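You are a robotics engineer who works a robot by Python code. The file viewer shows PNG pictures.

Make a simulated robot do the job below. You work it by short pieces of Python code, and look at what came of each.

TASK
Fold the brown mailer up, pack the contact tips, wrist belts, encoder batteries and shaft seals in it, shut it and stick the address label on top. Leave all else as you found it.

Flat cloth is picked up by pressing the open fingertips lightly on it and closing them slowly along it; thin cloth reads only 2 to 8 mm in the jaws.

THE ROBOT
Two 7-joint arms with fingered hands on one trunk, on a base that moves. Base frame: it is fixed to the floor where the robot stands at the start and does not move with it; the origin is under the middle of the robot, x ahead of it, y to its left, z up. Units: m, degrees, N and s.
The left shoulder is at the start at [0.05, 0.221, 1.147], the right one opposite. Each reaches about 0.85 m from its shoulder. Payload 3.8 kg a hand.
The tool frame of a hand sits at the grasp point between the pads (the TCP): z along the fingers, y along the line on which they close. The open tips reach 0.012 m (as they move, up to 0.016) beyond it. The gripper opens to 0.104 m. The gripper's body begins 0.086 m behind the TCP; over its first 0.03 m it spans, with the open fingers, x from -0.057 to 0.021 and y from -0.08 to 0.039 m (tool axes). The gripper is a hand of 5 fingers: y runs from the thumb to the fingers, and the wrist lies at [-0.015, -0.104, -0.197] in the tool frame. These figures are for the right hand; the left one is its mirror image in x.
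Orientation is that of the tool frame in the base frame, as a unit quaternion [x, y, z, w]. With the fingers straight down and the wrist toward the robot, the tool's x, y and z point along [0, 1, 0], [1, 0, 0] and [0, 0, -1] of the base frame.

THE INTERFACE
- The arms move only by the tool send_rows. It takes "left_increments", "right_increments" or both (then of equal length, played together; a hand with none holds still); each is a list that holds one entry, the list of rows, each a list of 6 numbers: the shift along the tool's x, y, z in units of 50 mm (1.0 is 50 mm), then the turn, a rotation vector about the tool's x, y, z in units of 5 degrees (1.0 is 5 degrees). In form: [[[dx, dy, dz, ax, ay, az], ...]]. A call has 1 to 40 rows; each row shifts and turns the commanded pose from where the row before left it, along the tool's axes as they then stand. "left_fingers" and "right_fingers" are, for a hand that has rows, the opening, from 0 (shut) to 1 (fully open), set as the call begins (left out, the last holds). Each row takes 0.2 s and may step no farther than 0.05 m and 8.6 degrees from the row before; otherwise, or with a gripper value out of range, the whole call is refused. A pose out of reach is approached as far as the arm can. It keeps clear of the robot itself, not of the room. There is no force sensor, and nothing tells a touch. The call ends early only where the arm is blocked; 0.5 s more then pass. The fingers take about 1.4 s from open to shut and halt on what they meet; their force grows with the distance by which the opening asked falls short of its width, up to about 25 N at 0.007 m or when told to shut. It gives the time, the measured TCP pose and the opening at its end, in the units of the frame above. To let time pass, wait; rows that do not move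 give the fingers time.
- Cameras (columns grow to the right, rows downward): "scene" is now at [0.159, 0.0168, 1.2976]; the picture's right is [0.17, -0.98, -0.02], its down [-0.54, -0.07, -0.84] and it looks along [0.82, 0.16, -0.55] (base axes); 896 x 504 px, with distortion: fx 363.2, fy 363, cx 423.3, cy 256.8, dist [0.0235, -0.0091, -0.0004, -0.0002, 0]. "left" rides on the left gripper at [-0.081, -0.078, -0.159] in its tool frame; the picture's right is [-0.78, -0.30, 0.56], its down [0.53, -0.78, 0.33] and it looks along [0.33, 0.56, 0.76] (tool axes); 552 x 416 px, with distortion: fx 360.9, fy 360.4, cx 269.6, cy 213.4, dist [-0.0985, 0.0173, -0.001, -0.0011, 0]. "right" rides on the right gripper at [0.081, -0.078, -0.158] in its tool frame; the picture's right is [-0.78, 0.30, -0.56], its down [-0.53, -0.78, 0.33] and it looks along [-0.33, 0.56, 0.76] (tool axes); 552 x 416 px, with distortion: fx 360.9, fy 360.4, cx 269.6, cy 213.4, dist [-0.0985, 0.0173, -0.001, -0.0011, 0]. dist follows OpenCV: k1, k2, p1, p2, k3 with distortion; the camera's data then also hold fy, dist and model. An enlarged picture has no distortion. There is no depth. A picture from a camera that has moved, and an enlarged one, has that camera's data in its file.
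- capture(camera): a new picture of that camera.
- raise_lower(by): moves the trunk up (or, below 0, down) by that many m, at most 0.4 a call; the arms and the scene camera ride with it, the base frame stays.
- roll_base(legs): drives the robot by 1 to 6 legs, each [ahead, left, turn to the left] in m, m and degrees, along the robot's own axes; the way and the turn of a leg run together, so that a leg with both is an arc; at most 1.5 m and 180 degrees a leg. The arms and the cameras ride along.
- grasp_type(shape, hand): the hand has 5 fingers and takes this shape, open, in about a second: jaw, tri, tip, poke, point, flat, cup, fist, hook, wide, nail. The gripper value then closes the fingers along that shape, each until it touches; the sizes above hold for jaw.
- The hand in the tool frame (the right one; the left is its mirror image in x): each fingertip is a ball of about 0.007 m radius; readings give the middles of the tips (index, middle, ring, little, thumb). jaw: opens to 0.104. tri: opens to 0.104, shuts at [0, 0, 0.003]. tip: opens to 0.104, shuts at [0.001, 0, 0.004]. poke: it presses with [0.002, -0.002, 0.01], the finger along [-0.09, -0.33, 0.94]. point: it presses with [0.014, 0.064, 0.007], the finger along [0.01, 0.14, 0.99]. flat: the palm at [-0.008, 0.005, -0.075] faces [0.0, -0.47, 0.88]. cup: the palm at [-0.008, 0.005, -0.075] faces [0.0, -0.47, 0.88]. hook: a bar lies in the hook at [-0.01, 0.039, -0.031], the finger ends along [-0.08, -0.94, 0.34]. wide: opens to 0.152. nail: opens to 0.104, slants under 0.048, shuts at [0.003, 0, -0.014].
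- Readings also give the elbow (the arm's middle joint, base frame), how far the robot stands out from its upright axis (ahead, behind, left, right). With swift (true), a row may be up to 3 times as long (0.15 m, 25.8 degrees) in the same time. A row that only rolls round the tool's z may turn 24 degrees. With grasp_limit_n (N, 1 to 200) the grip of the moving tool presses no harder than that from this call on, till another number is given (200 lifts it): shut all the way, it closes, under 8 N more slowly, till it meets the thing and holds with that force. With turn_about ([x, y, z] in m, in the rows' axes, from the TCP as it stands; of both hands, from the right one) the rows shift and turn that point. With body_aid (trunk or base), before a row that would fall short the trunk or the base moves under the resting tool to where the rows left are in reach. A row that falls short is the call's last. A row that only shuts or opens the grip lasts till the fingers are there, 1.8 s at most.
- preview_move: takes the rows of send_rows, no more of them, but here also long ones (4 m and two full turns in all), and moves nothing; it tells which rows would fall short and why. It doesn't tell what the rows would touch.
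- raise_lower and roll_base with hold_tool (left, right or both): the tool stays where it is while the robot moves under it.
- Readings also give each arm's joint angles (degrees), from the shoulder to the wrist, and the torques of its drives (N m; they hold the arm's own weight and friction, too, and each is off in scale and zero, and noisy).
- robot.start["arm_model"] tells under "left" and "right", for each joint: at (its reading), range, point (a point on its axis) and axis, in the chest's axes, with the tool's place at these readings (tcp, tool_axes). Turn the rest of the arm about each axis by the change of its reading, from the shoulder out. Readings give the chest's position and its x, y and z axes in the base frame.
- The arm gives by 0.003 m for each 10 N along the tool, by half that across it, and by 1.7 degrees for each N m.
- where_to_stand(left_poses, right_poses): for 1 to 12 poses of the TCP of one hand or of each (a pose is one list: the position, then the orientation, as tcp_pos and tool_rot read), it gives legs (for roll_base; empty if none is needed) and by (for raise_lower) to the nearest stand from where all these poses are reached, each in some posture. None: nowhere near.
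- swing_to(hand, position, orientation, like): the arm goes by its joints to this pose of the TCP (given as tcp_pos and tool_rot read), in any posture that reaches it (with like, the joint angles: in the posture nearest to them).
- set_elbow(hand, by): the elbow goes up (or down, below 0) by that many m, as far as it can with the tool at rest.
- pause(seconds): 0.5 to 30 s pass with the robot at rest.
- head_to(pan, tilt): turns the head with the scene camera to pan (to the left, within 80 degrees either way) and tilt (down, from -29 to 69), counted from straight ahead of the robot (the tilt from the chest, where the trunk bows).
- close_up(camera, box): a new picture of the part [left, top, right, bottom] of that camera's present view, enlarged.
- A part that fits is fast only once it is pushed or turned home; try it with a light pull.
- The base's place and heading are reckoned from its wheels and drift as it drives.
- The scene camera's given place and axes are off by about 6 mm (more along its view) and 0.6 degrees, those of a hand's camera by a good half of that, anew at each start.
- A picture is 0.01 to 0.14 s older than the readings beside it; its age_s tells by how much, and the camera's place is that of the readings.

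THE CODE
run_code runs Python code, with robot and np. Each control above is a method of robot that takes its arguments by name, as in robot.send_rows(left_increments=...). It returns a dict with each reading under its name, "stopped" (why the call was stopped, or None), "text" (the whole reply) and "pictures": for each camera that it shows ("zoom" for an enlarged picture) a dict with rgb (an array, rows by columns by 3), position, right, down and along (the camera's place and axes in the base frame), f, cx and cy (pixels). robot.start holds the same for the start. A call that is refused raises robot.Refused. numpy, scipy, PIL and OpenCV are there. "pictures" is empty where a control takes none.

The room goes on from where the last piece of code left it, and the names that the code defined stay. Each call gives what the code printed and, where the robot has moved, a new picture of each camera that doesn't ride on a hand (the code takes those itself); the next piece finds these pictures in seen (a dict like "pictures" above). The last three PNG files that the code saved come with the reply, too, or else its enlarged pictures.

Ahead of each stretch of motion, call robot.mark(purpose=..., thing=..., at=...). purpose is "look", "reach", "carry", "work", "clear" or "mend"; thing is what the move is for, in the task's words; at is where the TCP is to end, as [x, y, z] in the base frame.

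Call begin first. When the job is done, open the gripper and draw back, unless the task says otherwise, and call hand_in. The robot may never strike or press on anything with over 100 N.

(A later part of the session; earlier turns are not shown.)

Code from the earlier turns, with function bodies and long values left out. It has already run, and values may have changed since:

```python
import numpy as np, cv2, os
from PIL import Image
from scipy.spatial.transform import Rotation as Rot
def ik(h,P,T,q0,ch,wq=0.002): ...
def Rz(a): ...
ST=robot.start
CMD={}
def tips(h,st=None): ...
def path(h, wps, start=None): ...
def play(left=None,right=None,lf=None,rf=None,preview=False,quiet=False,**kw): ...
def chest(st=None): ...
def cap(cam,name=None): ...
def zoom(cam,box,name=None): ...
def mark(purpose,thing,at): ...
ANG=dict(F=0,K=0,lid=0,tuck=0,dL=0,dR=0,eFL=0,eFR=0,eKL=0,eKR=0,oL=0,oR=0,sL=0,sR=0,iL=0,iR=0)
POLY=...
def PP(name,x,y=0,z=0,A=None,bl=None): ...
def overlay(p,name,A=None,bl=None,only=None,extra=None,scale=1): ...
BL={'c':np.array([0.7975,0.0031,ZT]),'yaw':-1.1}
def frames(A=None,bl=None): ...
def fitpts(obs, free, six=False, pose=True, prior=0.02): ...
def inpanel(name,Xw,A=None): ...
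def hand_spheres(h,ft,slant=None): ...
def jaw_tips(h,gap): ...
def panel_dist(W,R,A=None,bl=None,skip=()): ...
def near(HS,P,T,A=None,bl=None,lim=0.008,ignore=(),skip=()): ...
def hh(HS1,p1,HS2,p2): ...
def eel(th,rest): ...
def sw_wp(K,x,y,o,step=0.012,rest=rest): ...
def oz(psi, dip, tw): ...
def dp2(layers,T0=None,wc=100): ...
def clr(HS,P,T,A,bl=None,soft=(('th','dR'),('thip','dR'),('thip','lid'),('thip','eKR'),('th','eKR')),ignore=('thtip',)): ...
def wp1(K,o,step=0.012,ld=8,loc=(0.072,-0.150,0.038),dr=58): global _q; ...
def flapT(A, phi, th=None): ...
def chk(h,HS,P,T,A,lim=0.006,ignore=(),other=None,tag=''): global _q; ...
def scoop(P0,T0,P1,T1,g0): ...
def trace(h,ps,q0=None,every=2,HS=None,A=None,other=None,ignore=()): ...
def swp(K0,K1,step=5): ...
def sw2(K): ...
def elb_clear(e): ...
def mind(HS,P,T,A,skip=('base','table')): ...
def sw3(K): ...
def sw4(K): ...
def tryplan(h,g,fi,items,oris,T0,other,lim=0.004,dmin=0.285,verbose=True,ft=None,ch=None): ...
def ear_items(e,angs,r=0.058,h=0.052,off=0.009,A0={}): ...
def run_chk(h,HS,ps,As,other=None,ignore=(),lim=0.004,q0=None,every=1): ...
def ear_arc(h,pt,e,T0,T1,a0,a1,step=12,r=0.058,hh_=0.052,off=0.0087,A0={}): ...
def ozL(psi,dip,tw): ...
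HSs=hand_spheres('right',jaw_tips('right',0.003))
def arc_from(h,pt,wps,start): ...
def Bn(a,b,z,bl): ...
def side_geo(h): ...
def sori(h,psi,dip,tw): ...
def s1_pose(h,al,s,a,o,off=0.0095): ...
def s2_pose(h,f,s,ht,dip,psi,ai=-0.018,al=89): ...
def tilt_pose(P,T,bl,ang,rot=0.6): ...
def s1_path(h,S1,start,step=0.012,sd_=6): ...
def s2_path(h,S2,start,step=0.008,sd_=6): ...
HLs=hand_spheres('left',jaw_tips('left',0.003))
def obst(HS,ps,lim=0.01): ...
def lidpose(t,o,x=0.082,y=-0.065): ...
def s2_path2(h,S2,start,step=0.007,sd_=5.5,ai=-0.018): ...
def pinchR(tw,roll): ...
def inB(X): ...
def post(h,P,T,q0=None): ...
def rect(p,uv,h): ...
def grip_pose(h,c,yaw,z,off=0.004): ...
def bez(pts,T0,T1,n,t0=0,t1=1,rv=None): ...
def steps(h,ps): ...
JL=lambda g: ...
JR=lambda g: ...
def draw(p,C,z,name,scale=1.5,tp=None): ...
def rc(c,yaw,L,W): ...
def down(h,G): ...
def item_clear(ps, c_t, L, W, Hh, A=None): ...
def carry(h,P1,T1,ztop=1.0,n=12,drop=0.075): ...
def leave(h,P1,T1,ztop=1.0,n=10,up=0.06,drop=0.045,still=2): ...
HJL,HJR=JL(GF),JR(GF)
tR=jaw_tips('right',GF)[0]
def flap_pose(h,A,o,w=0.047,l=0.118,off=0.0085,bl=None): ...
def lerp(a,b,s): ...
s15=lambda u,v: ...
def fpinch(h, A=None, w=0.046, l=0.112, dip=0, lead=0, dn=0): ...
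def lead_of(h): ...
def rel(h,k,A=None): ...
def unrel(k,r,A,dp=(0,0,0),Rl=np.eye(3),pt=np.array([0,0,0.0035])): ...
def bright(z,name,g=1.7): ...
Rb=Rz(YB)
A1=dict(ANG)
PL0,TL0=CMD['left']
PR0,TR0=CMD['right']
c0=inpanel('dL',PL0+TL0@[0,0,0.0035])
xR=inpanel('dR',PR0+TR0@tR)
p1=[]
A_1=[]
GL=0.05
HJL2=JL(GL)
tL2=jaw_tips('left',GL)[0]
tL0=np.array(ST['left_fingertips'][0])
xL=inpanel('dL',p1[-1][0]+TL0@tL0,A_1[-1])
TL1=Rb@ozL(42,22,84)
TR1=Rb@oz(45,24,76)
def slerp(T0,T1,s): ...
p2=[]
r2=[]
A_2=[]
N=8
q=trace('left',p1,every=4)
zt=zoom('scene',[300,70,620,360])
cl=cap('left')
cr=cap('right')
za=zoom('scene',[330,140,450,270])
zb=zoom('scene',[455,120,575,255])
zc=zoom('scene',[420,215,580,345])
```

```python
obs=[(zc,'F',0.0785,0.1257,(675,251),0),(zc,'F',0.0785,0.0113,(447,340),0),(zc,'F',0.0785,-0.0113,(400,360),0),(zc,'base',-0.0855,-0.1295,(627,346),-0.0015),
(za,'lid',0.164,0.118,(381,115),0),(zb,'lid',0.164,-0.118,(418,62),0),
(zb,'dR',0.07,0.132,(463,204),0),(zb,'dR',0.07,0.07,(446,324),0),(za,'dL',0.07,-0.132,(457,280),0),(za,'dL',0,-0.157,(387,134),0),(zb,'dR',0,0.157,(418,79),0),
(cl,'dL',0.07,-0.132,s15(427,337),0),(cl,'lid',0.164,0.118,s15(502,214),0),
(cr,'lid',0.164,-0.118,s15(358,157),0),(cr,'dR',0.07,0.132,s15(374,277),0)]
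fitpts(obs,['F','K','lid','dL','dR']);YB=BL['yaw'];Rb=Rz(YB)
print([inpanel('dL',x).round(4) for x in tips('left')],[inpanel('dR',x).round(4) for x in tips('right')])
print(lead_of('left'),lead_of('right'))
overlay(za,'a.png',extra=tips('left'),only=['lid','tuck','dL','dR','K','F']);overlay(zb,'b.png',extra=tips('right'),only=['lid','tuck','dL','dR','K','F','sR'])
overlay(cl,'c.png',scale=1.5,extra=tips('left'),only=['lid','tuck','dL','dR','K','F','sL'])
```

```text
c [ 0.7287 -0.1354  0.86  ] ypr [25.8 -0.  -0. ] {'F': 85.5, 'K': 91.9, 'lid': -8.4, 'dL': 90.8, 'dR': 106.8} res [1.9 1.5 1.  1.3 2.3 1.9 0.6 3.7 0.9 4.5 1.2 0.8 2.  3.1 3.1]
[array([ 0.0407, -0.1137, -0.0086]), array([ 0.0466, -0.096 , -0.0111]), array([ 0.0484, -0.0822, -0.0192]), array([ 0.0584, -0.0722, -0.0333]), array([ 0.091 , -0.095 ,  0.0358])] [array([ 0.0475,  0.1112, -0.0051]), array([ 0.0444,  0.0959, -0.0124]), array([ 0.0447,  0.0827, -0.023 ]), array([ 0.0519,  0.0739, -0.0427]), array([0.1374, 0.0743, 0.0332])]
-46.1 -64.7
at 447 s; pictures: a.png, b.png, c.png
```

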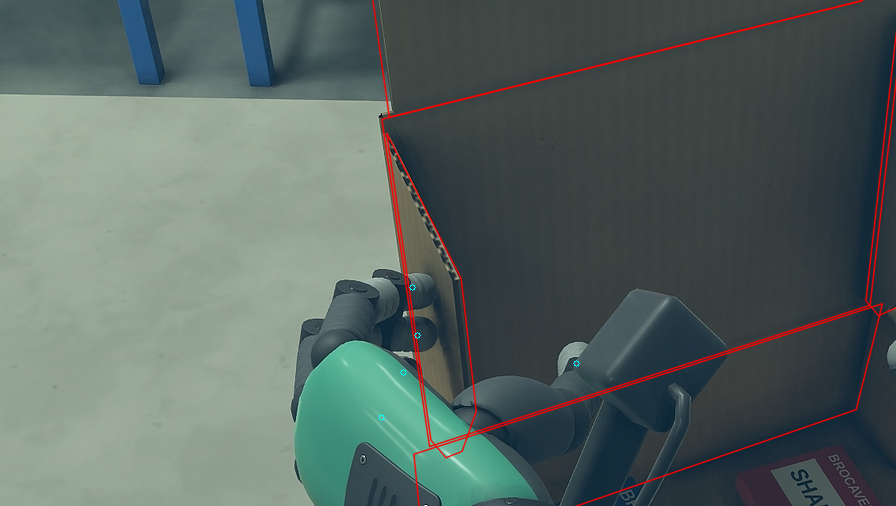

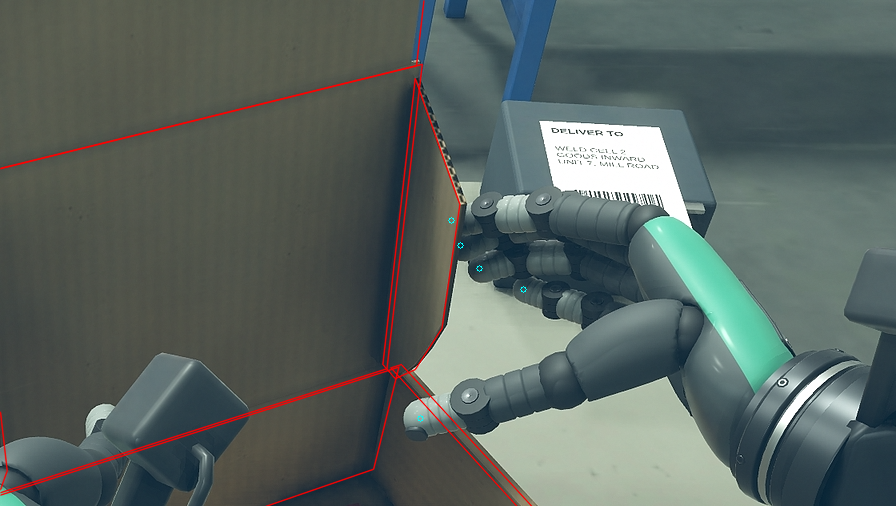

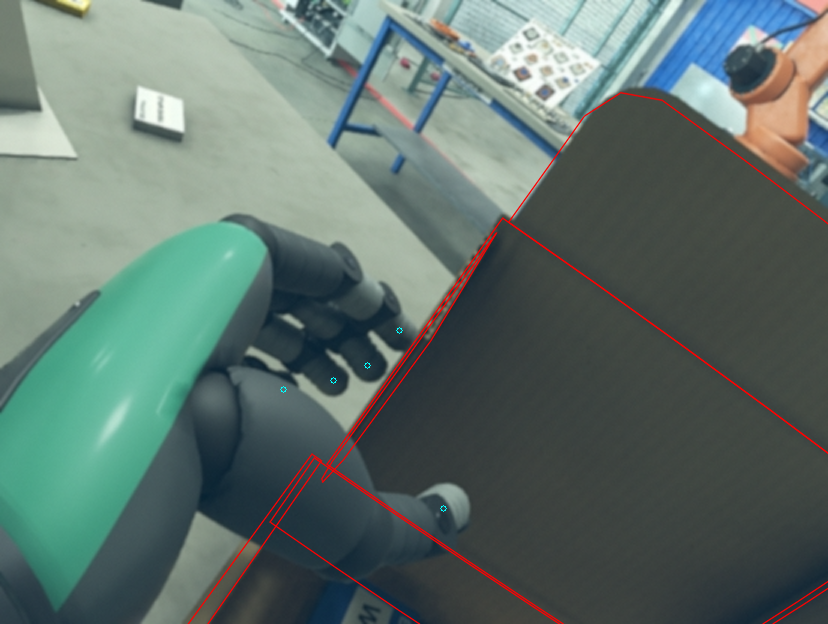

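```python
A1=dict(ANG);PL0,TL0=CMD['left'];PR0,TR0=CMD['right']
tLa=np.array(ST['left_fingertips'][0]);tRa=np.array(ST['right_fingertips'][0])
HLa=hand_spheres('left',ST['left_fingertips']);HRa=hand_spheres('right',ST['right_fingertips'])
xL=inpanel('dL',PL0+TL0@tLa);xR=inpanel('dR',PR0+TR0@tRa);print(xL,xR)
Ae=dict(lid=44+90-A1['K'],dL=98,dR=105)
def cl_ign(HS,P,T,A,ign):
    N,Q,R=HS;d=panel_dist(P+Q@T.T,R,A,None,());keep=np.array([n not in ign for n in N])
    return min((round(v[keep].min()*1000,1),k,np.array(N)[keep][v[keep].argmin()]) for k,v in d.items())
for h,HS,t,x,k,f in (('left',HLa,tLa,xL,'dL',ozL),('right',HRa,tRa,xR,'dR',oz)):
    for psi in (42,52):
        for dip in (30,40,50):
            print(h,psi,dip,[(tw,)+cl_ign(HS,PP(k,*x,Ae)-Rb@f(psi,dip,tw)@t,Rb@f(psi,dip,tw),Ae,('f0tip','f1tip')) for tw in (70,85)])
```

```text
[ 0.03902132 -0.113985   -0.00862353] [ 0.04868498  0.11007307 -0.0037658 ]
left 42 30 [(70, np.float64(10.6), 'dL', np.str_('f0')), (85, np.float64(12.0), 'dL', np.str_('f0'))]
left 42 40 [(70, np.float64(8.9), 'dL', np.str_('f0')), (85, np.float64(10.6), 'dL', np.str_('f0'))]
left 42 50 [(70, np.float64(7.1), 'dL', np.str_('f0')), (85, np.float64(8.9), 'dL', np.str_('f0'))]
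left 52 30 [(70, np.float64(10.7), 'dL', np.str_('f0')), (85, np.float64(12.1), 'dL', np.str_('f0'))]
left 52 40 [(70, np.float64(8.8), 'dL', np.str_('f0')), (85, np.float64(10.5), 'dL', np.str_('f0'))]
left 52 50 [(70, np.float64(6.8), 'dL', np.str_('f0')), (85, np.float64(8.6), 'dL', np.str_('f0'))]
right 42 30 [(70, np.float64(4.3), 'dR', np.str_('f0')), (85, np.float64(5.1), 'dR', np.str_('f0'))]
right 42 40 [(70, np.float64(2.3), 'dR', np.str_('f0')), (85, np.float64(3.2), 'dR', np.str_('f0'))]
right 42 50 [(70, np.float64(0.2), 'dR', np.str_('f0')), (85, np.float64(1.1), 'dR', np.str_('f0'))]
right 52 30 [(70, np.float64(5.1), 'dR', np.str_('f0')), (85, np.float64(5.8), 'dR', np.str_('f0'))]
right 52 40 [(70, np.float64(2.9), 'dR', np.str_('f0')), (85, np.float64(3.8), 'dR', np.str_('f0'))]
right 52 50 [(70, np.float64(0.5), 'dR', np.str_('f0')), (85, np.float64(1.5), 'dR', np.str_('f0'))]
at 447 s; pictures: none, as the robot has not moved
```

```python
TL1=Rb@ozL(48,38,84);TR1=Rb@oz(48,36,80)
phi0=A1['lid']+A1['K']-90;phis=[phi0+0.5,phi0+2,-1,3,7,11,15,19,23,27,31,35,39,43,46]
pl=[];pr=[];As=[]
for i,ph in enumerate(phis):
    s=(ph-phi0)/(46-phi0);u=min(1,(i+1)/3);b=min(1,(i+1)/7)
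    A=dict(lid=ph+90-A1['K'],dL=A1['dL']+(99-A1['dL'])*u,dR=A1['dR']);As.append(A)
    T=slerp(TL0,TL1,s);pl.append((PP('dL',xL[0],xL[1]+0.003*b,xL[2],A)-T@tLa,T))
    T=slerp(TR0,TR1,s);pr.append((PP('dR',xR[0],xR[1]-0.003*b,xR[2],A)-T@tRa,T))
print(steps('left',pl),steps('right',pr))
run_chk('left',HLa,pl,As,ignore=('f0tip','f1tip','f0'),lim=0.006,other=(HRa,pr[-1]));run_chk('right',HRa,pr,As,ignore=('f0tip','f1tip','f0'),lim=0.006)
r=play(left=pl,right=pr,preview=True)
assert 'every row is in reach' in r['text']
mark('work','brown mailer',pl[-1][0])
k=8;play(left=pl[:k],right=pr[:k]);ANG.update(As[k-1])
zt=zoom('scene',[320,110,620,370]);bright(zt,'c.png',1.5);overlay(zt,'a.png',extra=np.r_[tips('left'),tips('right')[:1]],only=['lid','tuck','dL','dR','K','F'])
cl=cap('left');cr=cap('right');overlay(cl,'b.png',scale=1.2,only=['lid','tuck','dL','dR','K','F','sL']);overlay(cr,'t.png',scale=1.2,only=['lid','tuck','dL','dR','K','F','sR'])
Image.fromarray(np.clip(np.hstack([np.array(Image.open('b.png')),np.array(Image.open('t.png'))])*1.5,0,255).astype(np.uint8)).save('b.png');bright(zt,'c.png',1.5);overlay(zt,'a.png',only=['lid','tuck','dL','dR','K','F'])
```

```text
(np.float64(0.009), np.float64(1.3)) (np.float64(0.009), np.float64(1.0))
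14 [ 0.63  -0.068  0.984] [ 15.  12. -64. 117. -47. -99. 132.] e 0.000 elb [0.32 0.2  0.99] {} ('thip', 'thtip', 121) card 0.366
14 [ 0.699 -0.243  0.972] [ 35.  74. -64. 112. -15.  -5. 141.] e 0.000 elb [ 0.3  -0.56  1.19] {}  
every row is in reach
left fingertips at the last pose, as now bent (base frame): [[0.956, -0.213, 0.989], [0.967, -0.215, 0.975], [0.978, -0.221, 0.965], [0.995, -0.23, 0.961], [0.985, -0.153, 0.979]]
right fingertips at the last pose, as now bent (base frame): [[0.839, -0.017, 0.981], [0.837, -0.007, 0.968], [0.837, 0.006, 0.957], [0.839, 0.028, 0.954], [0.941, -0.022, 0.963]]
left [ 0.6611 -0.056   1.0254] err mm [-1.8 -1.6 -0.7] 0.3deg gap 0.0496 q [ 18  13 -62 118 -49 -97 134] elb [0.33 0.2  1.  ]
right [ 0.7296 -0.2275  1.0155] err mm [2.4 0.  0.9] 0.5deg gap 0.0916 q [ 35  72 -59 112 -13  -4 143] elb [ 0.31 -0.55  1.18]
at 450 s; pictures: scene, b.png, c.png, a.png
```

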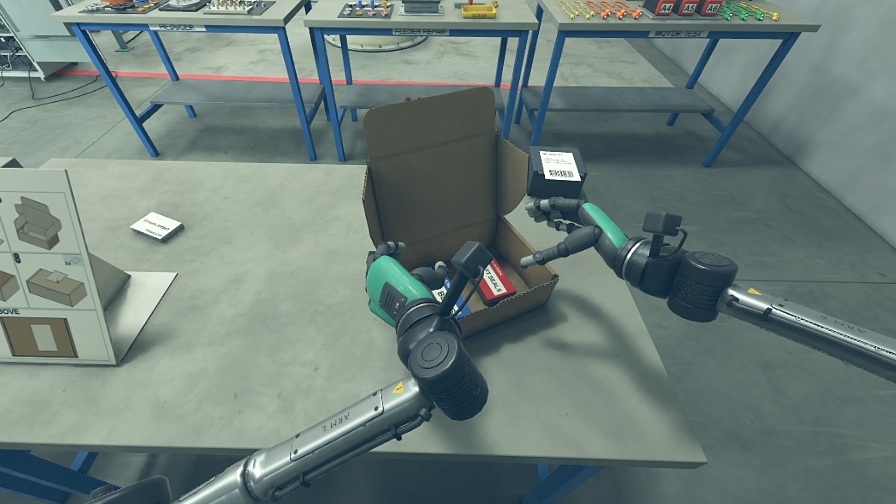

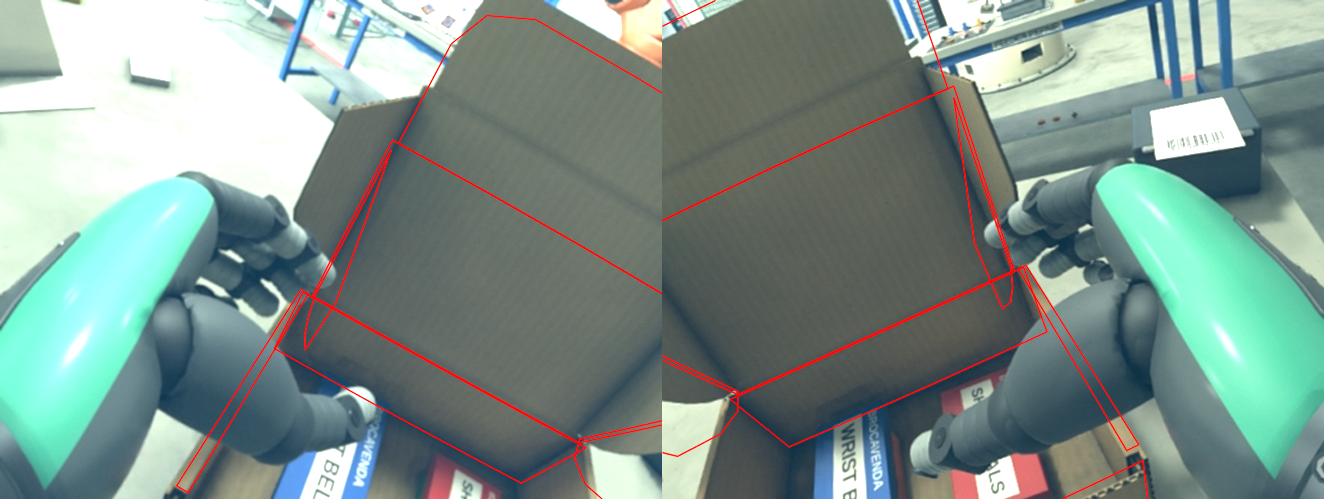

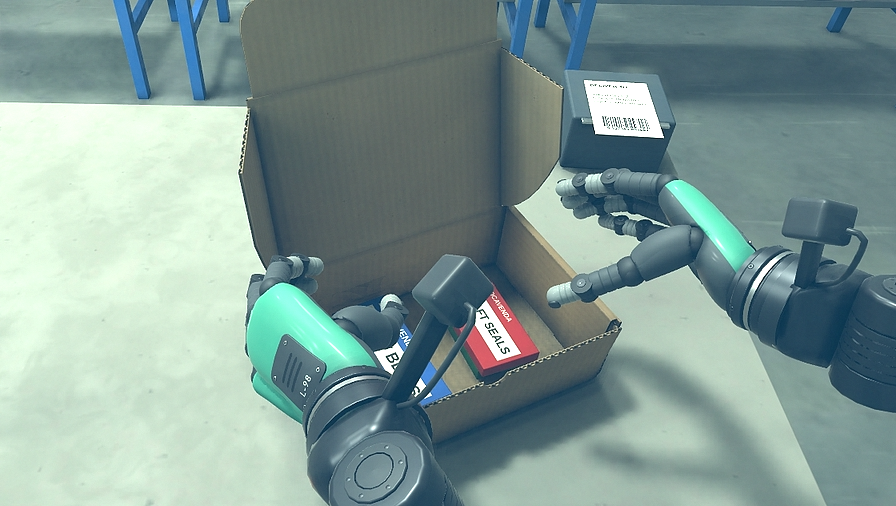

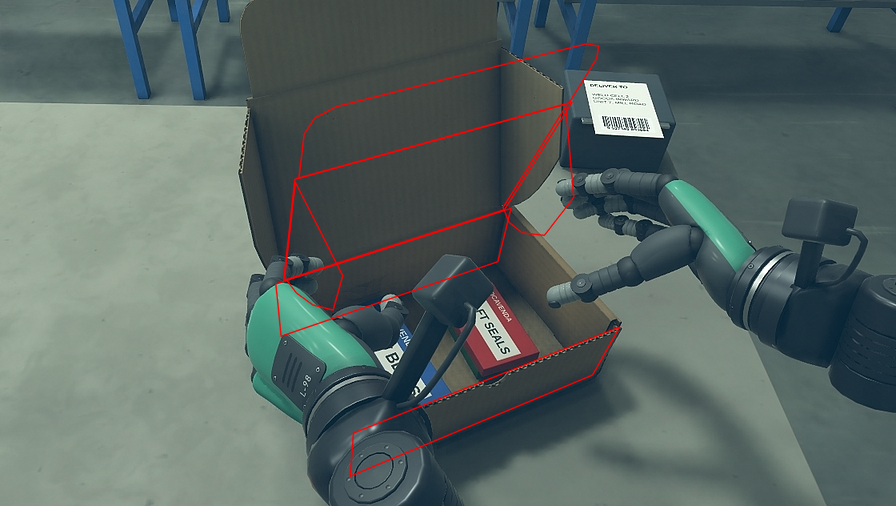

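```python
za=zoom('scene',[340,80,540,250]);bright(za,'a.png',1.5)
Image.fromarray(np.clip(cv2.resize(cl['rgb'],None,fx=1.5,fy=1.5,interpolation=cv2.INTER_CUBIC)*1.5,0,255).astype(np.uint8)).save('b.png');Image.fromarray(np.clip(cv2.resize(cr['rgb'],None,fx=1.5,fy=1.5,interpolation=cv2.INTER_CUBIC)*1.5,0,255).astype(np.uint8)).save('c.png')
```

```text
at 450 s; pictures: a.png, b.png, c.png
```

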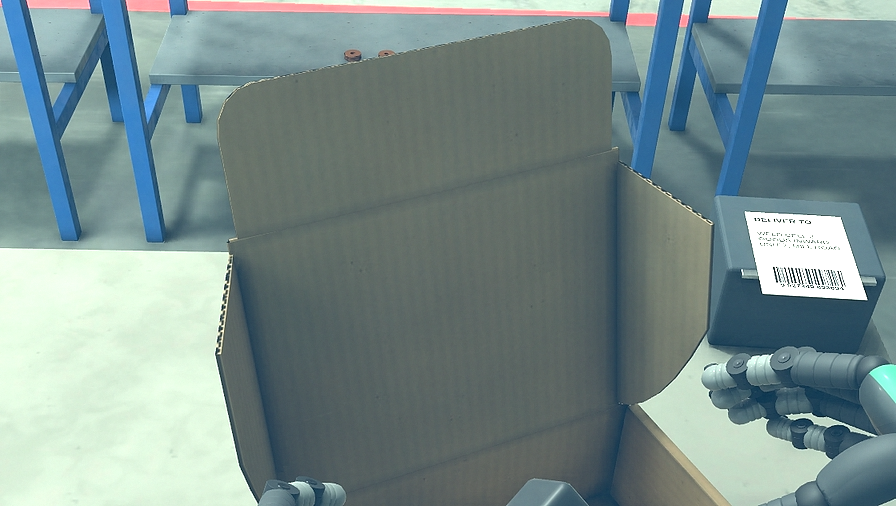

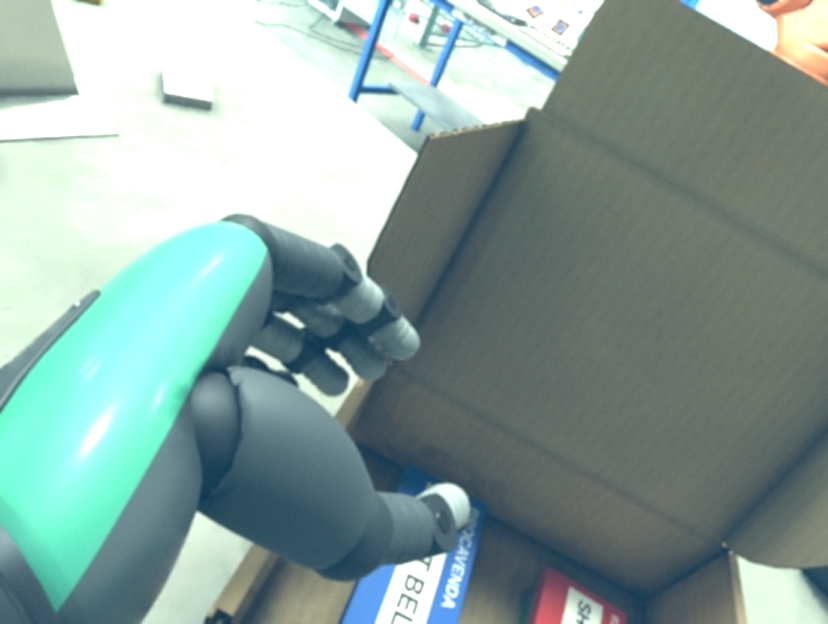

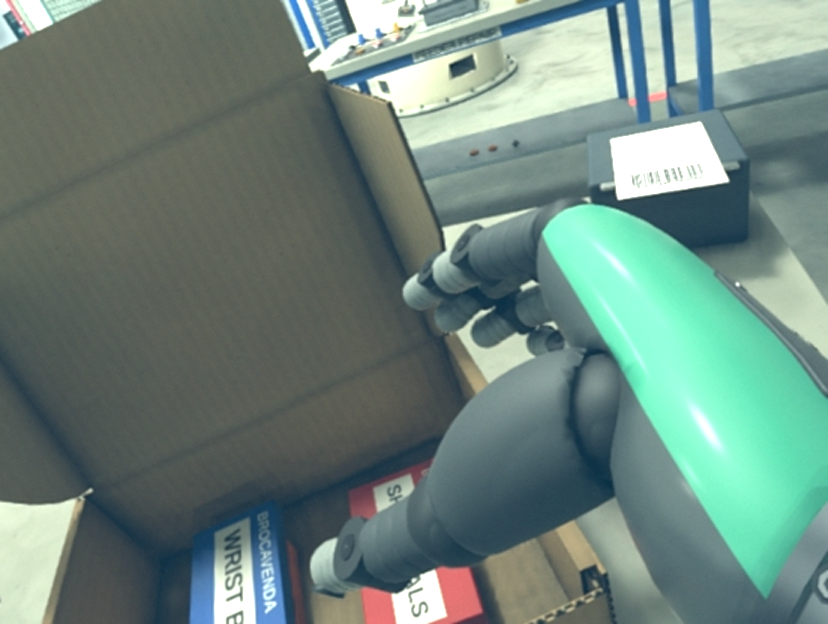

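```python
zc=zoom('scene',[420,215,580,345]);bright(zc,'c.png')
obs=[(za,'lid',0.164,0.118,(229,241),0),(za,'lid',0.164,-0.118,(618,149),0),(za,'dL',0.07,-0.132,(218,354),0),(za,'dR',0.07,0.132,(712,224),0),(za,'dR',0.07,0.07,(708,330),0),(za,'dL',0.07,-0.07,(241,464),0),
(cl,'lid',0.164,0.118,s15(529,109),0),(cl,'dL',0.07,-0.132,s15(428,138),0),(cl,'dL',0.07,-0.07,s15(367,262),0),(cl,'K',0.0795,-0.121,s15(726,548),0),
(cr,'lid',0.164,-0.118,s15(323,71),0),(cr,'dR',0.07,0.132,s15(391,103),0),(cr,'dR',0.07,0.07,s15(442,232),0),(cr,'K',0.0795,0.121,s15(88,494),0),(cr,'F',0.0785,0.1257,s15(606,592),0),
(zc,'F',0.0785,0.1257,(675,251),0),(zc,'F',0.0785,0.0113,(447,340),0),(zc,'F',0.0785,-0.0113,(400,360),0),(zc,'base',-0.0855,-0.1295,(627,346),-0.0015)]
ANG.update(lid=-14,dL=60,dR=72,K=88)
fitpts(obs,['F','K','lid','dL','dR']);YB=BL['yaw'];Rb=Rz(YB)
overlay(za,'a.png',only=['lid','tuck','dL','dR','K','F']);overlay(zc,'c.png',only=['lid','tuck','dL','dR','K','F','sR'])
overlay(cr,'b.png',scale=1.5,only=['lid','tuck','dL','dR','K','F','sR','sL'])
```

```text
c [ 0.7278 -0.1348  0.86  ] ypr [25.7 -0.  -0. ] {'F': 85.0, 'K': 89.7, 'lid': -16.3, 'dL': 65.0, 'dR': 77.0} res [3.1 0.8 1.6 0.8 1.2 3.5 1.7 2.9 1.7 1.2 1.1 1.7 0.7 3.3 5.7 0.3 1.8 0.6
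 0.7]
at 450 s; pictures: a.png, c.png, b.png
```

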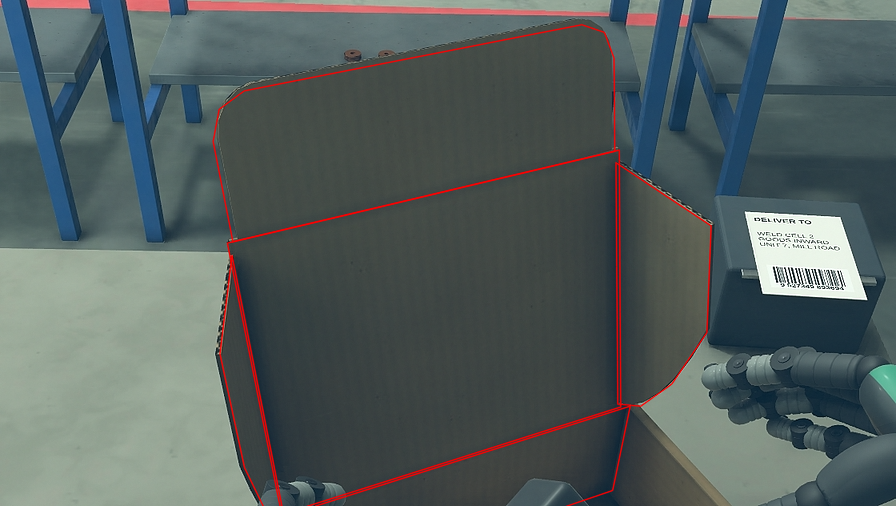

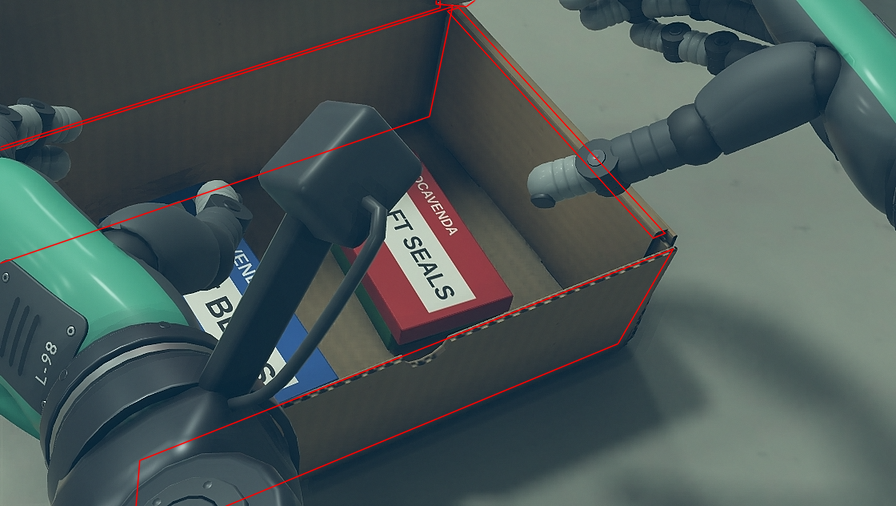

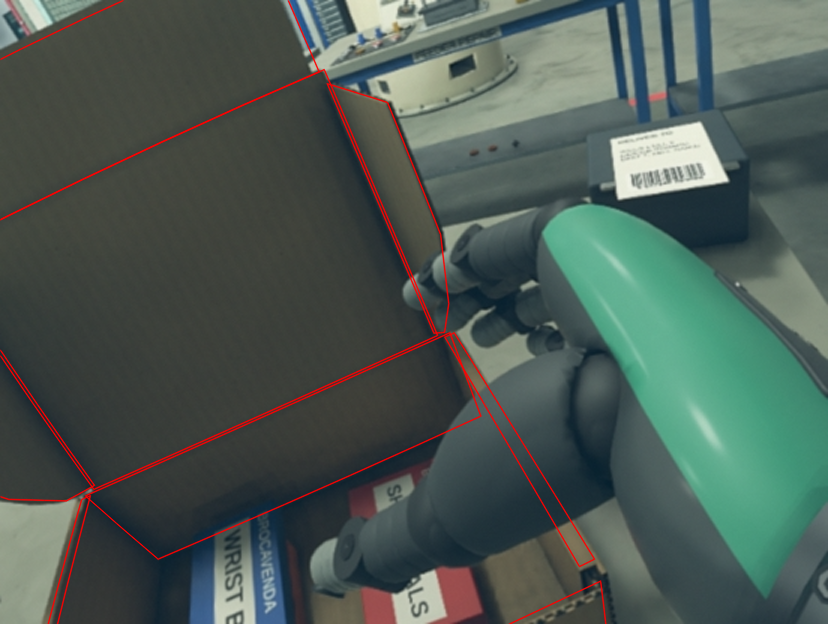

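```python
POLY['tuck']=[(0,-0.1135),(0.053,-0.1135),(0.067,-0.108),(0.073,-0.094),(0.073,0.094),(0.067,0.108),(0.053,0.1135),(0,0.1135)]
def tpinch(A=None,d=0.048,b=-0.02,lead=0,dn=0,back=0):
    F=frames(A)['tuck'];wv=F[:3,0];n=F[:3,2]
    c,s=np.cos(np.radians(lead)),np.sin(np.radians(lead));w2=c*wv+s*n;n2=c*n-s*wv
    z=-w2;y=-n2;T=np.c_[np.cross(y,z),y,z]
    return F[:3,3]+(d+back)*wv+b*F[:3,1]+dn*n-0.0035*z,T
G0=tpinch(lead=19);Gp=tpinch(lead=19,back=0.05)
P0,T0=CMD['right']
pr=bez([P0,P0+Rb@[-0.05,-0.01,0.09],Gp[0]+Rb@[-0.10,-0.03,0.04],Gp[0]],T0,Gp[1],16,0.05,1)
print(steps('right',pr));q=run_chk('right',JR(0.07),pr,[None]*len(pr),lim=0.008)
q=trace('right',[G0],q0=q,HS=JR(0.04))
tB=np.array([-0.006,0.007,0.004])
def lbeak(A,o,w=0.045,l=0.118,off=0.0085,bl=None):
    T=Rz((bl or BL)['yaw'])@ozL(*o);F=frames(A,bl)['dL'];n=F[:3,2]
    ft=jaw_tips('left',0.0)[[0,1,2,4]];c=ft[:2].mean(0);X=PP('dL',w,-l,-off,A,bl);P=X-T@c
    over=((ft-c)@T.T@n).max();return P-over*n,T
for ph,th in ((-16,65),(-10,95),(15,95),(42,95)):
    for o in ((85,20,45),(85,30,30),(75,30,50)):
        A=dict(lid=ph,dL=th,tuck=70);G=lbeak(A,o);ql,e,_,pt=ik('left',*G,np.array(ST['left_joint angles'],float),chest())
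        print(ph,o,G[0].round(3),ql.round(0),'%.3f'%e,pt[3].round(2),near(HLs,*G,A,lim=0.007))
for th,ld in ((20,17),(50,14),(80,5),(105,-7)):
    A=dict(tuck=th,lid=-15);q=trace('right',[tpinch(A,lead=ld)],q0=q,HS=HSs,A=A,ignore=('f0tip','f1tip','f2tip','f3tip','thtip'))
```

```text
(np.float64(0.023), np.float64(4.4))
15 [ 0.88  -0.084  1.196] [ 116.   14. -114.   57.  109.  -51.   15.] e 0.000 elb [ 0.51 -0.33  1.38] {}  
0 [ 0.867 -0.09   1.148] [ 115.   18. -117.   66.  105.  -44.   22.] e 0.000 elb [ 0.51 -0.35  1.37] {}  
-16 (85, 20, 45) [0.731 0.037 1.063] [  5.  43. -25. 114. -90.  -2. 172.] 0.003 [0.28 0.35 1.05] {'f0tip-dL': 0, 'thtip-dL': 3}
-16 (85, 30, 30) [0.731 0.039 1.062] [ 11.  48. -26. 111. -46.   9. 119.] 0.000 [0.3  0.37 1.08] {'f0-dL': 4, 'f0tip-dL': 0}
-16 (75, 30, 50) [0.73  0.037 1.064] [ 31.  61. -57. 123. -35. -33. 135.] 0.000 [0.33 0.4  1.14] {'f0tip-dL': 0, 'thtip-dL': 2}
-10 (85, 20, 45) [0.72  0.005 1.064] [ 19.  52. -46. 114. -83. -17. 172.] 0.000 [0.32 0.38 1.09] {'f0tip-dL': 0, 'f1tip-dL': 4, 'thtip-dL': 5}
-10 (85, 30, 30) [0.721 0.006 1.063] [ 32.  59. -56. 114. -89. -12. 172.] 0.000 [0.34 0.4  1.14] {'f0-dL': 5, 'f0tip-dL': -1, 'f1tip-dL': 4}
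-10 (75, 30, 50) [0.719 0.005 1.065] [ 32.  56. -60. 125. -33. -38. 130.] 0.000 [0.35 0.39 1.12] {'f0tip-dL': 0, 'thtip-dL': 6}
15 (85, 20, 45) [ 0.675 -0.017  1.042] [ 32.  59. -70. 119. -79. -34. 171.] 0.000 [0.34 0.4  1.13] {'f0tip-dL': 0, 'f1tip-dL': 4, 'thtip-dL': 6}
15 (85, 30, 30) [ 0.675 -0.015  1.041] [ 35.  62. -68. 120. -81. -22. 162.] 0.000 [0.34 0.41 1.15] {'f0-dL': 4, 'f0tip-dL': -1, 'f1tip-dL': 4}
15 (75, 30, 50) [ 0.674 -0.017  1.043] [ 27.  55. -63. 129. -42. -44. 132.] 0.000 [0.33 0.39 1.11] {'f0-dL': 7, 'f0tip-dL': 0, 'thtip-dL': 6}
42 (85, 20, 45) [ 0.64  -0.033  0.997] [ 28.  56. -75. 117. -87. -40. 172.] 0.000 [0.33 0.39 1.11] {'f0tip-dL': 0, 'f1tip-dL': 5, 'thtip-dL': 6}
42 (85, 30, 30) [ 0.64  -0.032  0.997] [ 35.  60. -78. 119. -87. -30. 162.] 0.000 [0.34 0.4  1.13] {'f0-dL': 3, 'f0tip-dL': -1, 'f1tip-dL': 4}
42 (75, 30, 50) [ 0.639 -0.033  0.998] [ 23.  53. -70. 127. -55. -48. 138.] 0.000 [0.32 0.38 1.09] {'f0-dL': 6, 'f0tip-dL': 0, 'thtip-dL': 6}
0 [ 0.847 -0.099  1.151] [ 110.   36. -109.   93.   59.  -34.   55.] e 0.000 elb [ 0.48 -0.43  1.34] {'f0-tuck': 5, 'f1-tuck': 5, 'f3-tuck': 2}  
0 [ 0.825 -0.11   1.141] [ 76.  49. -84. 109.  -9. -33.  89.] e 0.000 elb [ 0.44 -0.48  1.22] {'f1-tuck': 6, 'f3-tuck': 3}  
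0 [ 0.81  -0.117  1.121] [ 64.  49. -88. 106. -64. -44. 130.] e 0.000 elb [ 0.43 -0.48  1.18] {}  
0 [ 0.806 -0.12   1.1  ] [ 60.  44. -92.  95. -85. -59. 146.] e 0.000 elb [ 0.44 -0.46  1.15] {}
at 450 s; pictures: none, as the robot has not moved
```

```python
OL=(72,28,50)
WL=lbeak(None,OL,off=0.028)
P0,T0=CMD['left']
pl=bez([P0,P0+Rb@[-0.025,0.05,0.01],WL[0]+Rb@[-0.05,0.03,0],WL[0]],T0,WL[1],12,0.0,1)
print(steps('left',pl));run_chk('left',HLs,pl,[None]*12,lim=0.01);print();run_chk('left',JL(0.04),pl[:4],[None]*4,lim=0.01)
pr2=pr+path('right',[(G0[0],G0[1],0.013)],start=pr[-1])
run_chk('right',JR(0.05),pr2,[None]*len(pr2),lim=0.008)
print(min(hh(JL(0.04),pl[min(i,11)],JR(0.09),pr2[i])[2] for i in range(len(pr2))))
play(left=pl,right=pr2,preview=True);
```

```text
(np.float64(0.015), np.float64(4.3))
11 [0.73  0.056 1.061] [ 27.  62. -54. 123. -41. -35. 141.] e 0.000 elb [0.32 0.41 1.14] {}  card 0.282

3 [ 0.648 -0.009  1.04 ] [ 16.  34. -62. 132. -46. -84. 133.] e 0.000 elb [0.32 0.3  1.03] {}  card 0.327
19 [ 0.867 -0.09   1.148] [ 115.   18. -117.   66.  105.  -44.   22.] e 0.000 elb [ 0.51 -0.35  1.37] {}  
133
every row is in reach
left fingertips at the last pose, as now bent (base frame): [[0.86, -0.32, 1.081], [0.857, -0.332, 1.07], [0.856, -0.346, 1.061], [0.861, -0.365, 1.058], [0.907, -0.301, 1.041]]
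right fingertips at the last pose, as now bent (base frame): [[0.692, -0.212, 1.146], [0.683, -0.197, 1.146], [0.675, -0.183, 1.15], [0.668, -0.169, 1.166], [0.779, -0.154, 1.143]]
at 450 s; pictures: scene
```

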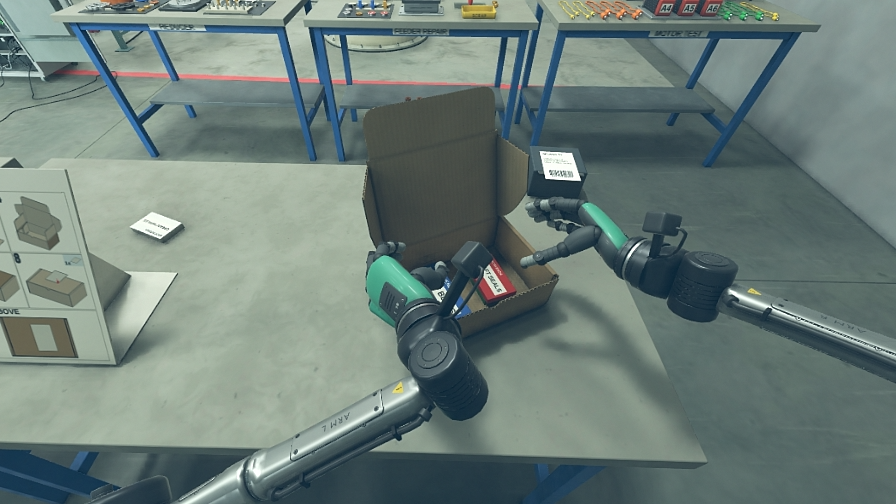

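```python
mark('mend','brown mailer',G0[0])
play(left=pl,right=pr2,lf=0,rf=0.045/0.104,grasp_limit_n=20)
zt=zoom('scene',[330,0,630,260]);overlay(zt,'a.png',extra=tips('right'),only=['lid','tuck','dL','dR','K','F'])
cr=cap('right');overlay(cr,'b.png',scale=1.5,extra=tips('right'),only=['lid','tuck','dL','dR'])
cl=cap('left');overlay(cl,'c.png',scale=1.5,extra=tips('left'),only=['lid','tuck','dL','dR'])
print([inpanel('tuck',x).round(4) for x in tips('right')])
```

```text
left [0.7304 0.0545 1.0616] err mm [-0.  -1.5  0.3] 0.4deg gap 0.0001 q [ 27  63 -54 124 -40 -35 140] elb [0.32 0.41 1.14]
right [ 0.8698 -0.0917  1.1493] err mm [ 2.4 -1.9  1.1] 0.5deg gap 0.046 q [ 114   18 -116   65  105  -46   21] elb [ 0.51 -0.35  1.37]
[array([ 0.0589, -0.0161, -0.0298]), array([ 0.0581, -0.0338, -0.0276]), array([ 0.0621, -0.0502, -0.028 ]), array([ 0.0739, -0.0658, -0.0266]), array([ 0.0404, -0.0236,  0.0273])]
at 454 s; pictures: scene, a.png, b.png, c.png
```

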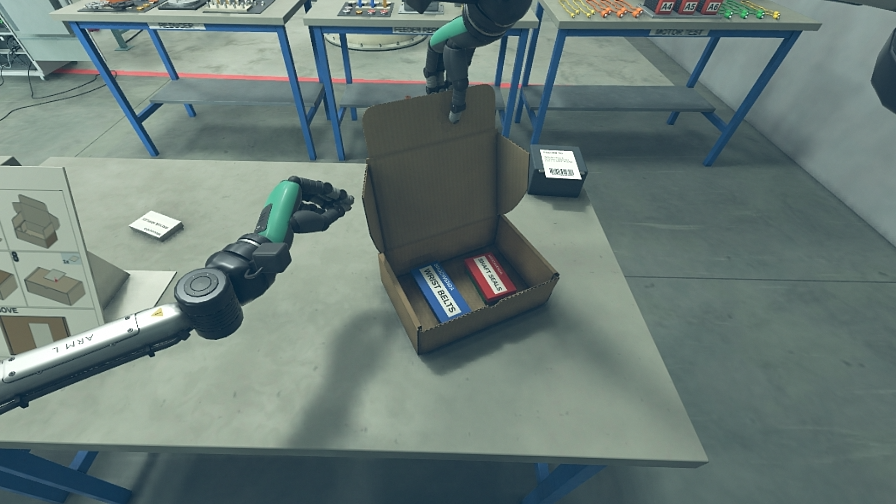

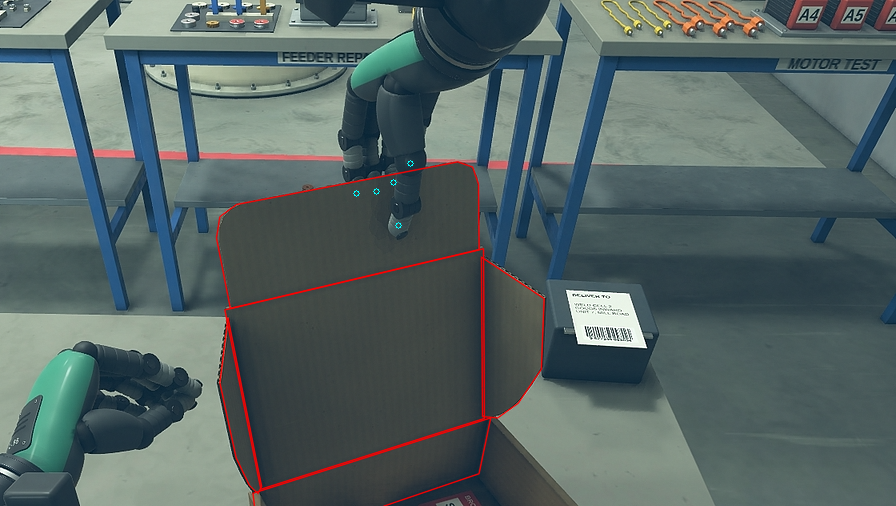

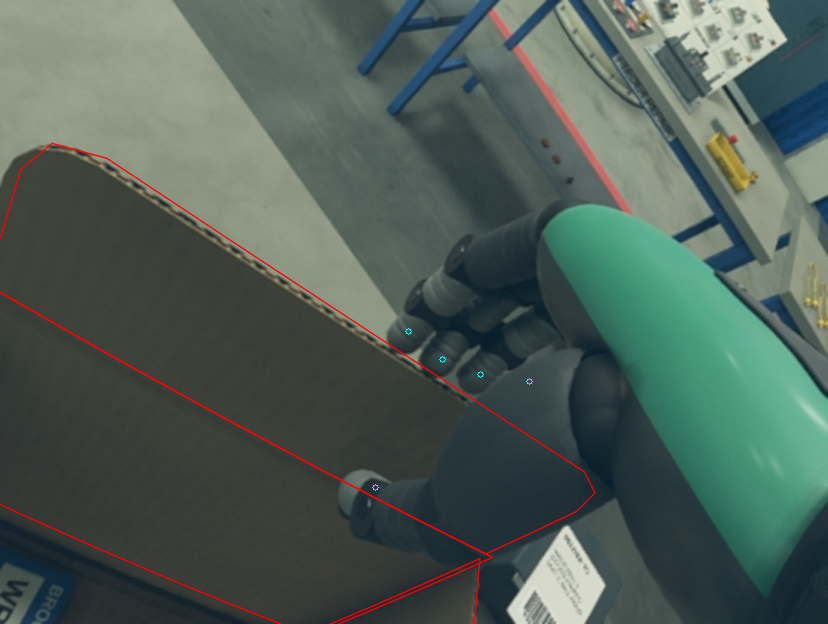

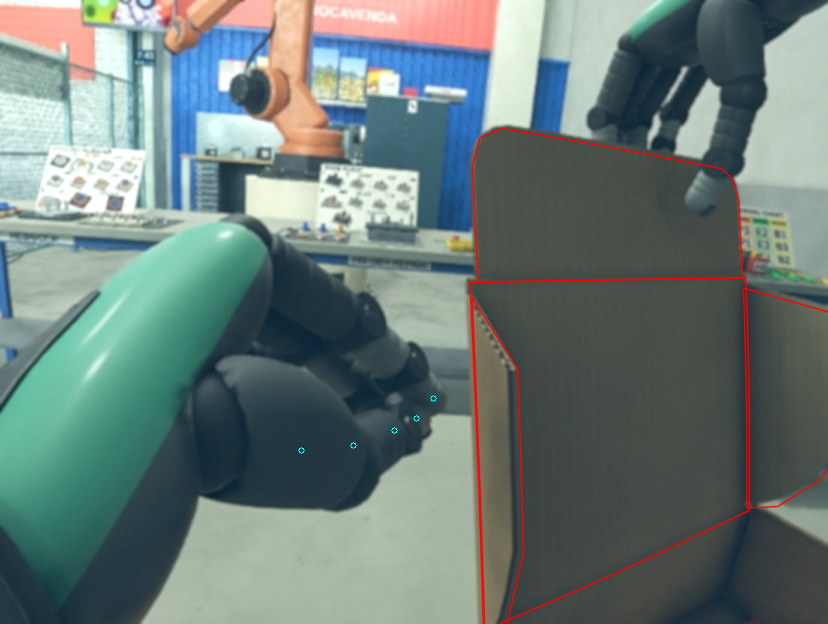

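```python
G1=tpinch(lead=19,dn=0.003,d=0.047)
mark('work','brown mailer',tpinch(dict(tuck=105),lead=-7)[0])
play(right=[G1],rf=0,grasp_limit_n=20,quiet=True);play(right=[G1],rf=0,quiet=True)
print(np.round(ST['right_fingertips'],4))
ths=[6,10,15,21,28,35,42,49,56,63,70,77,84,91,98,105]
As=[dict(tuck=t,lid=-16.3+1.5*min(1,t/30)) for t in ths]
pr=[tpinch(A,lead=np.interp(A['tuck'],[0,20,60,105],[19,19,14,-5]),d=0.047) for A in As]
print(steps('right',pr))
k=9;play(right=pr[:k])
print(np.round(ST['right_fingertips'],4))
zt=zoom('scene',[330,50,630,360]);overlay(zt,'a.png',A=As[k-1],extra=tips('right'),only=['lid','tuck','dL','dR','K','F'])
cl=cap('left');overlay(cl,'c.png',A=As[k-1],scale=1.5,extra=tips('right'),only=['lid','tuck','dL','dR'])
```

```text
[[ 0.004   0.005   0.0018]
 [-0.0095  0.0042  0.0033]
 [-0.0272  0.0047 -0.0001]
 [-0.043   0.0082 -0.0127]
 [ 0.0004 -0.0082  0.003 ]]
(np.float64(0.007), np.float64(6.5))
right [ 0.8204 -0.1123  1.142 ] err mm [-0.7 -0.3  4.6] 0.8deg gap 0.0 q [ 80  50 -94 109 -30 -35 110] elb [ 0.44 -0.49  1.23]
[[ 0.0039  0.0057  0.0031]
 [-0.0114  0.0045  0.0034]
 [-0.0279  0.0061 -0.0008]
 [-0.0428  0.0092 -0.0122]
 [-0.0017 -0.0063  0.0021]]
at 459 s; pictures: scene, a.png, c.png
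```

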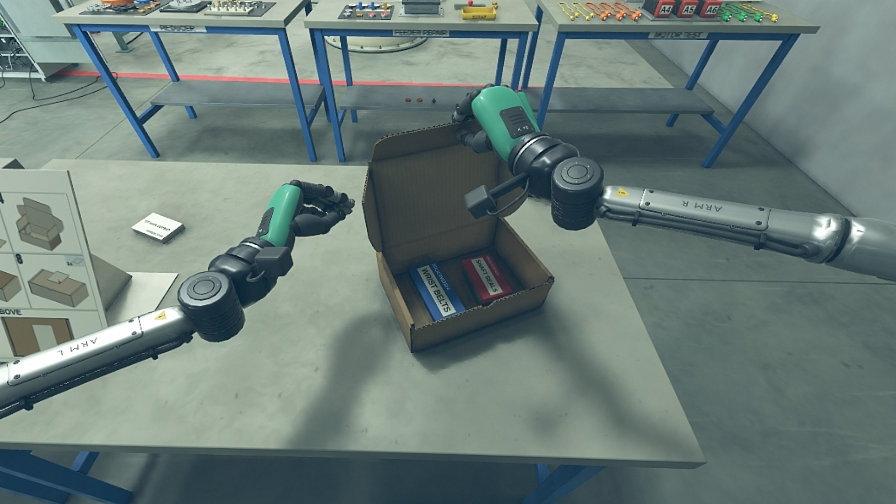

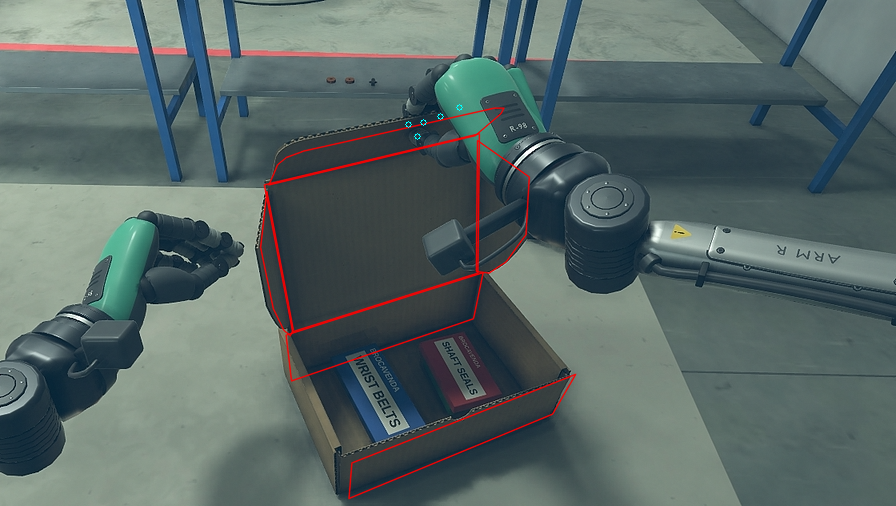

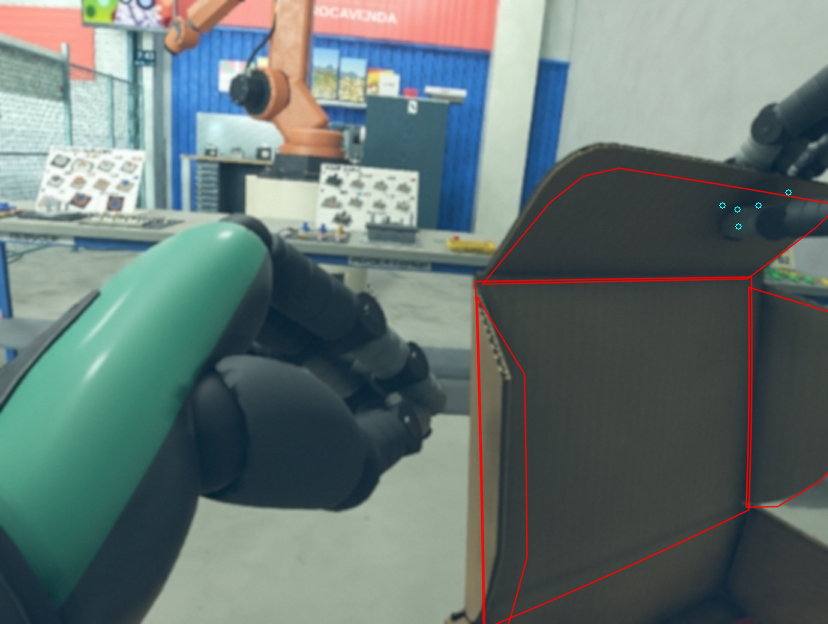

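```python
play(right=pr[k:])
print(np.round(ST['right_fingertips'],4))
zt=zoom('scene',[330,90,630,370]);overlay(zt,'a.png',A=As[-1],extra=tips('right'),only=['lid','tuck','dL','dR','K','F'])
cl=cap('left');overlay(cl,'c.png',A=As[-1],scale=1.5,extra=tips('right'),only=['lid','tuck','dL','dR'])
```

```text
right [ 0.8057 -0.1194  1.1032] err mm [-0.2 -0.1  2.9] 0.5deg gap 0.0 q [ 60  42 -91  93 -87 -60 148] elb [ 0.44 -0.46  1.15]
[[ 0.0054  0.0047  0.0031]
 [-0.0115  0.0043  0.0033]
 [-0.0266  0.0051 -0.0001]
 [-0.0418  0.0087 -0.0118]
 [-0.0004 -0.0078  0.0023]]
at 461 s; pictures: scene, a.png, c.png
```

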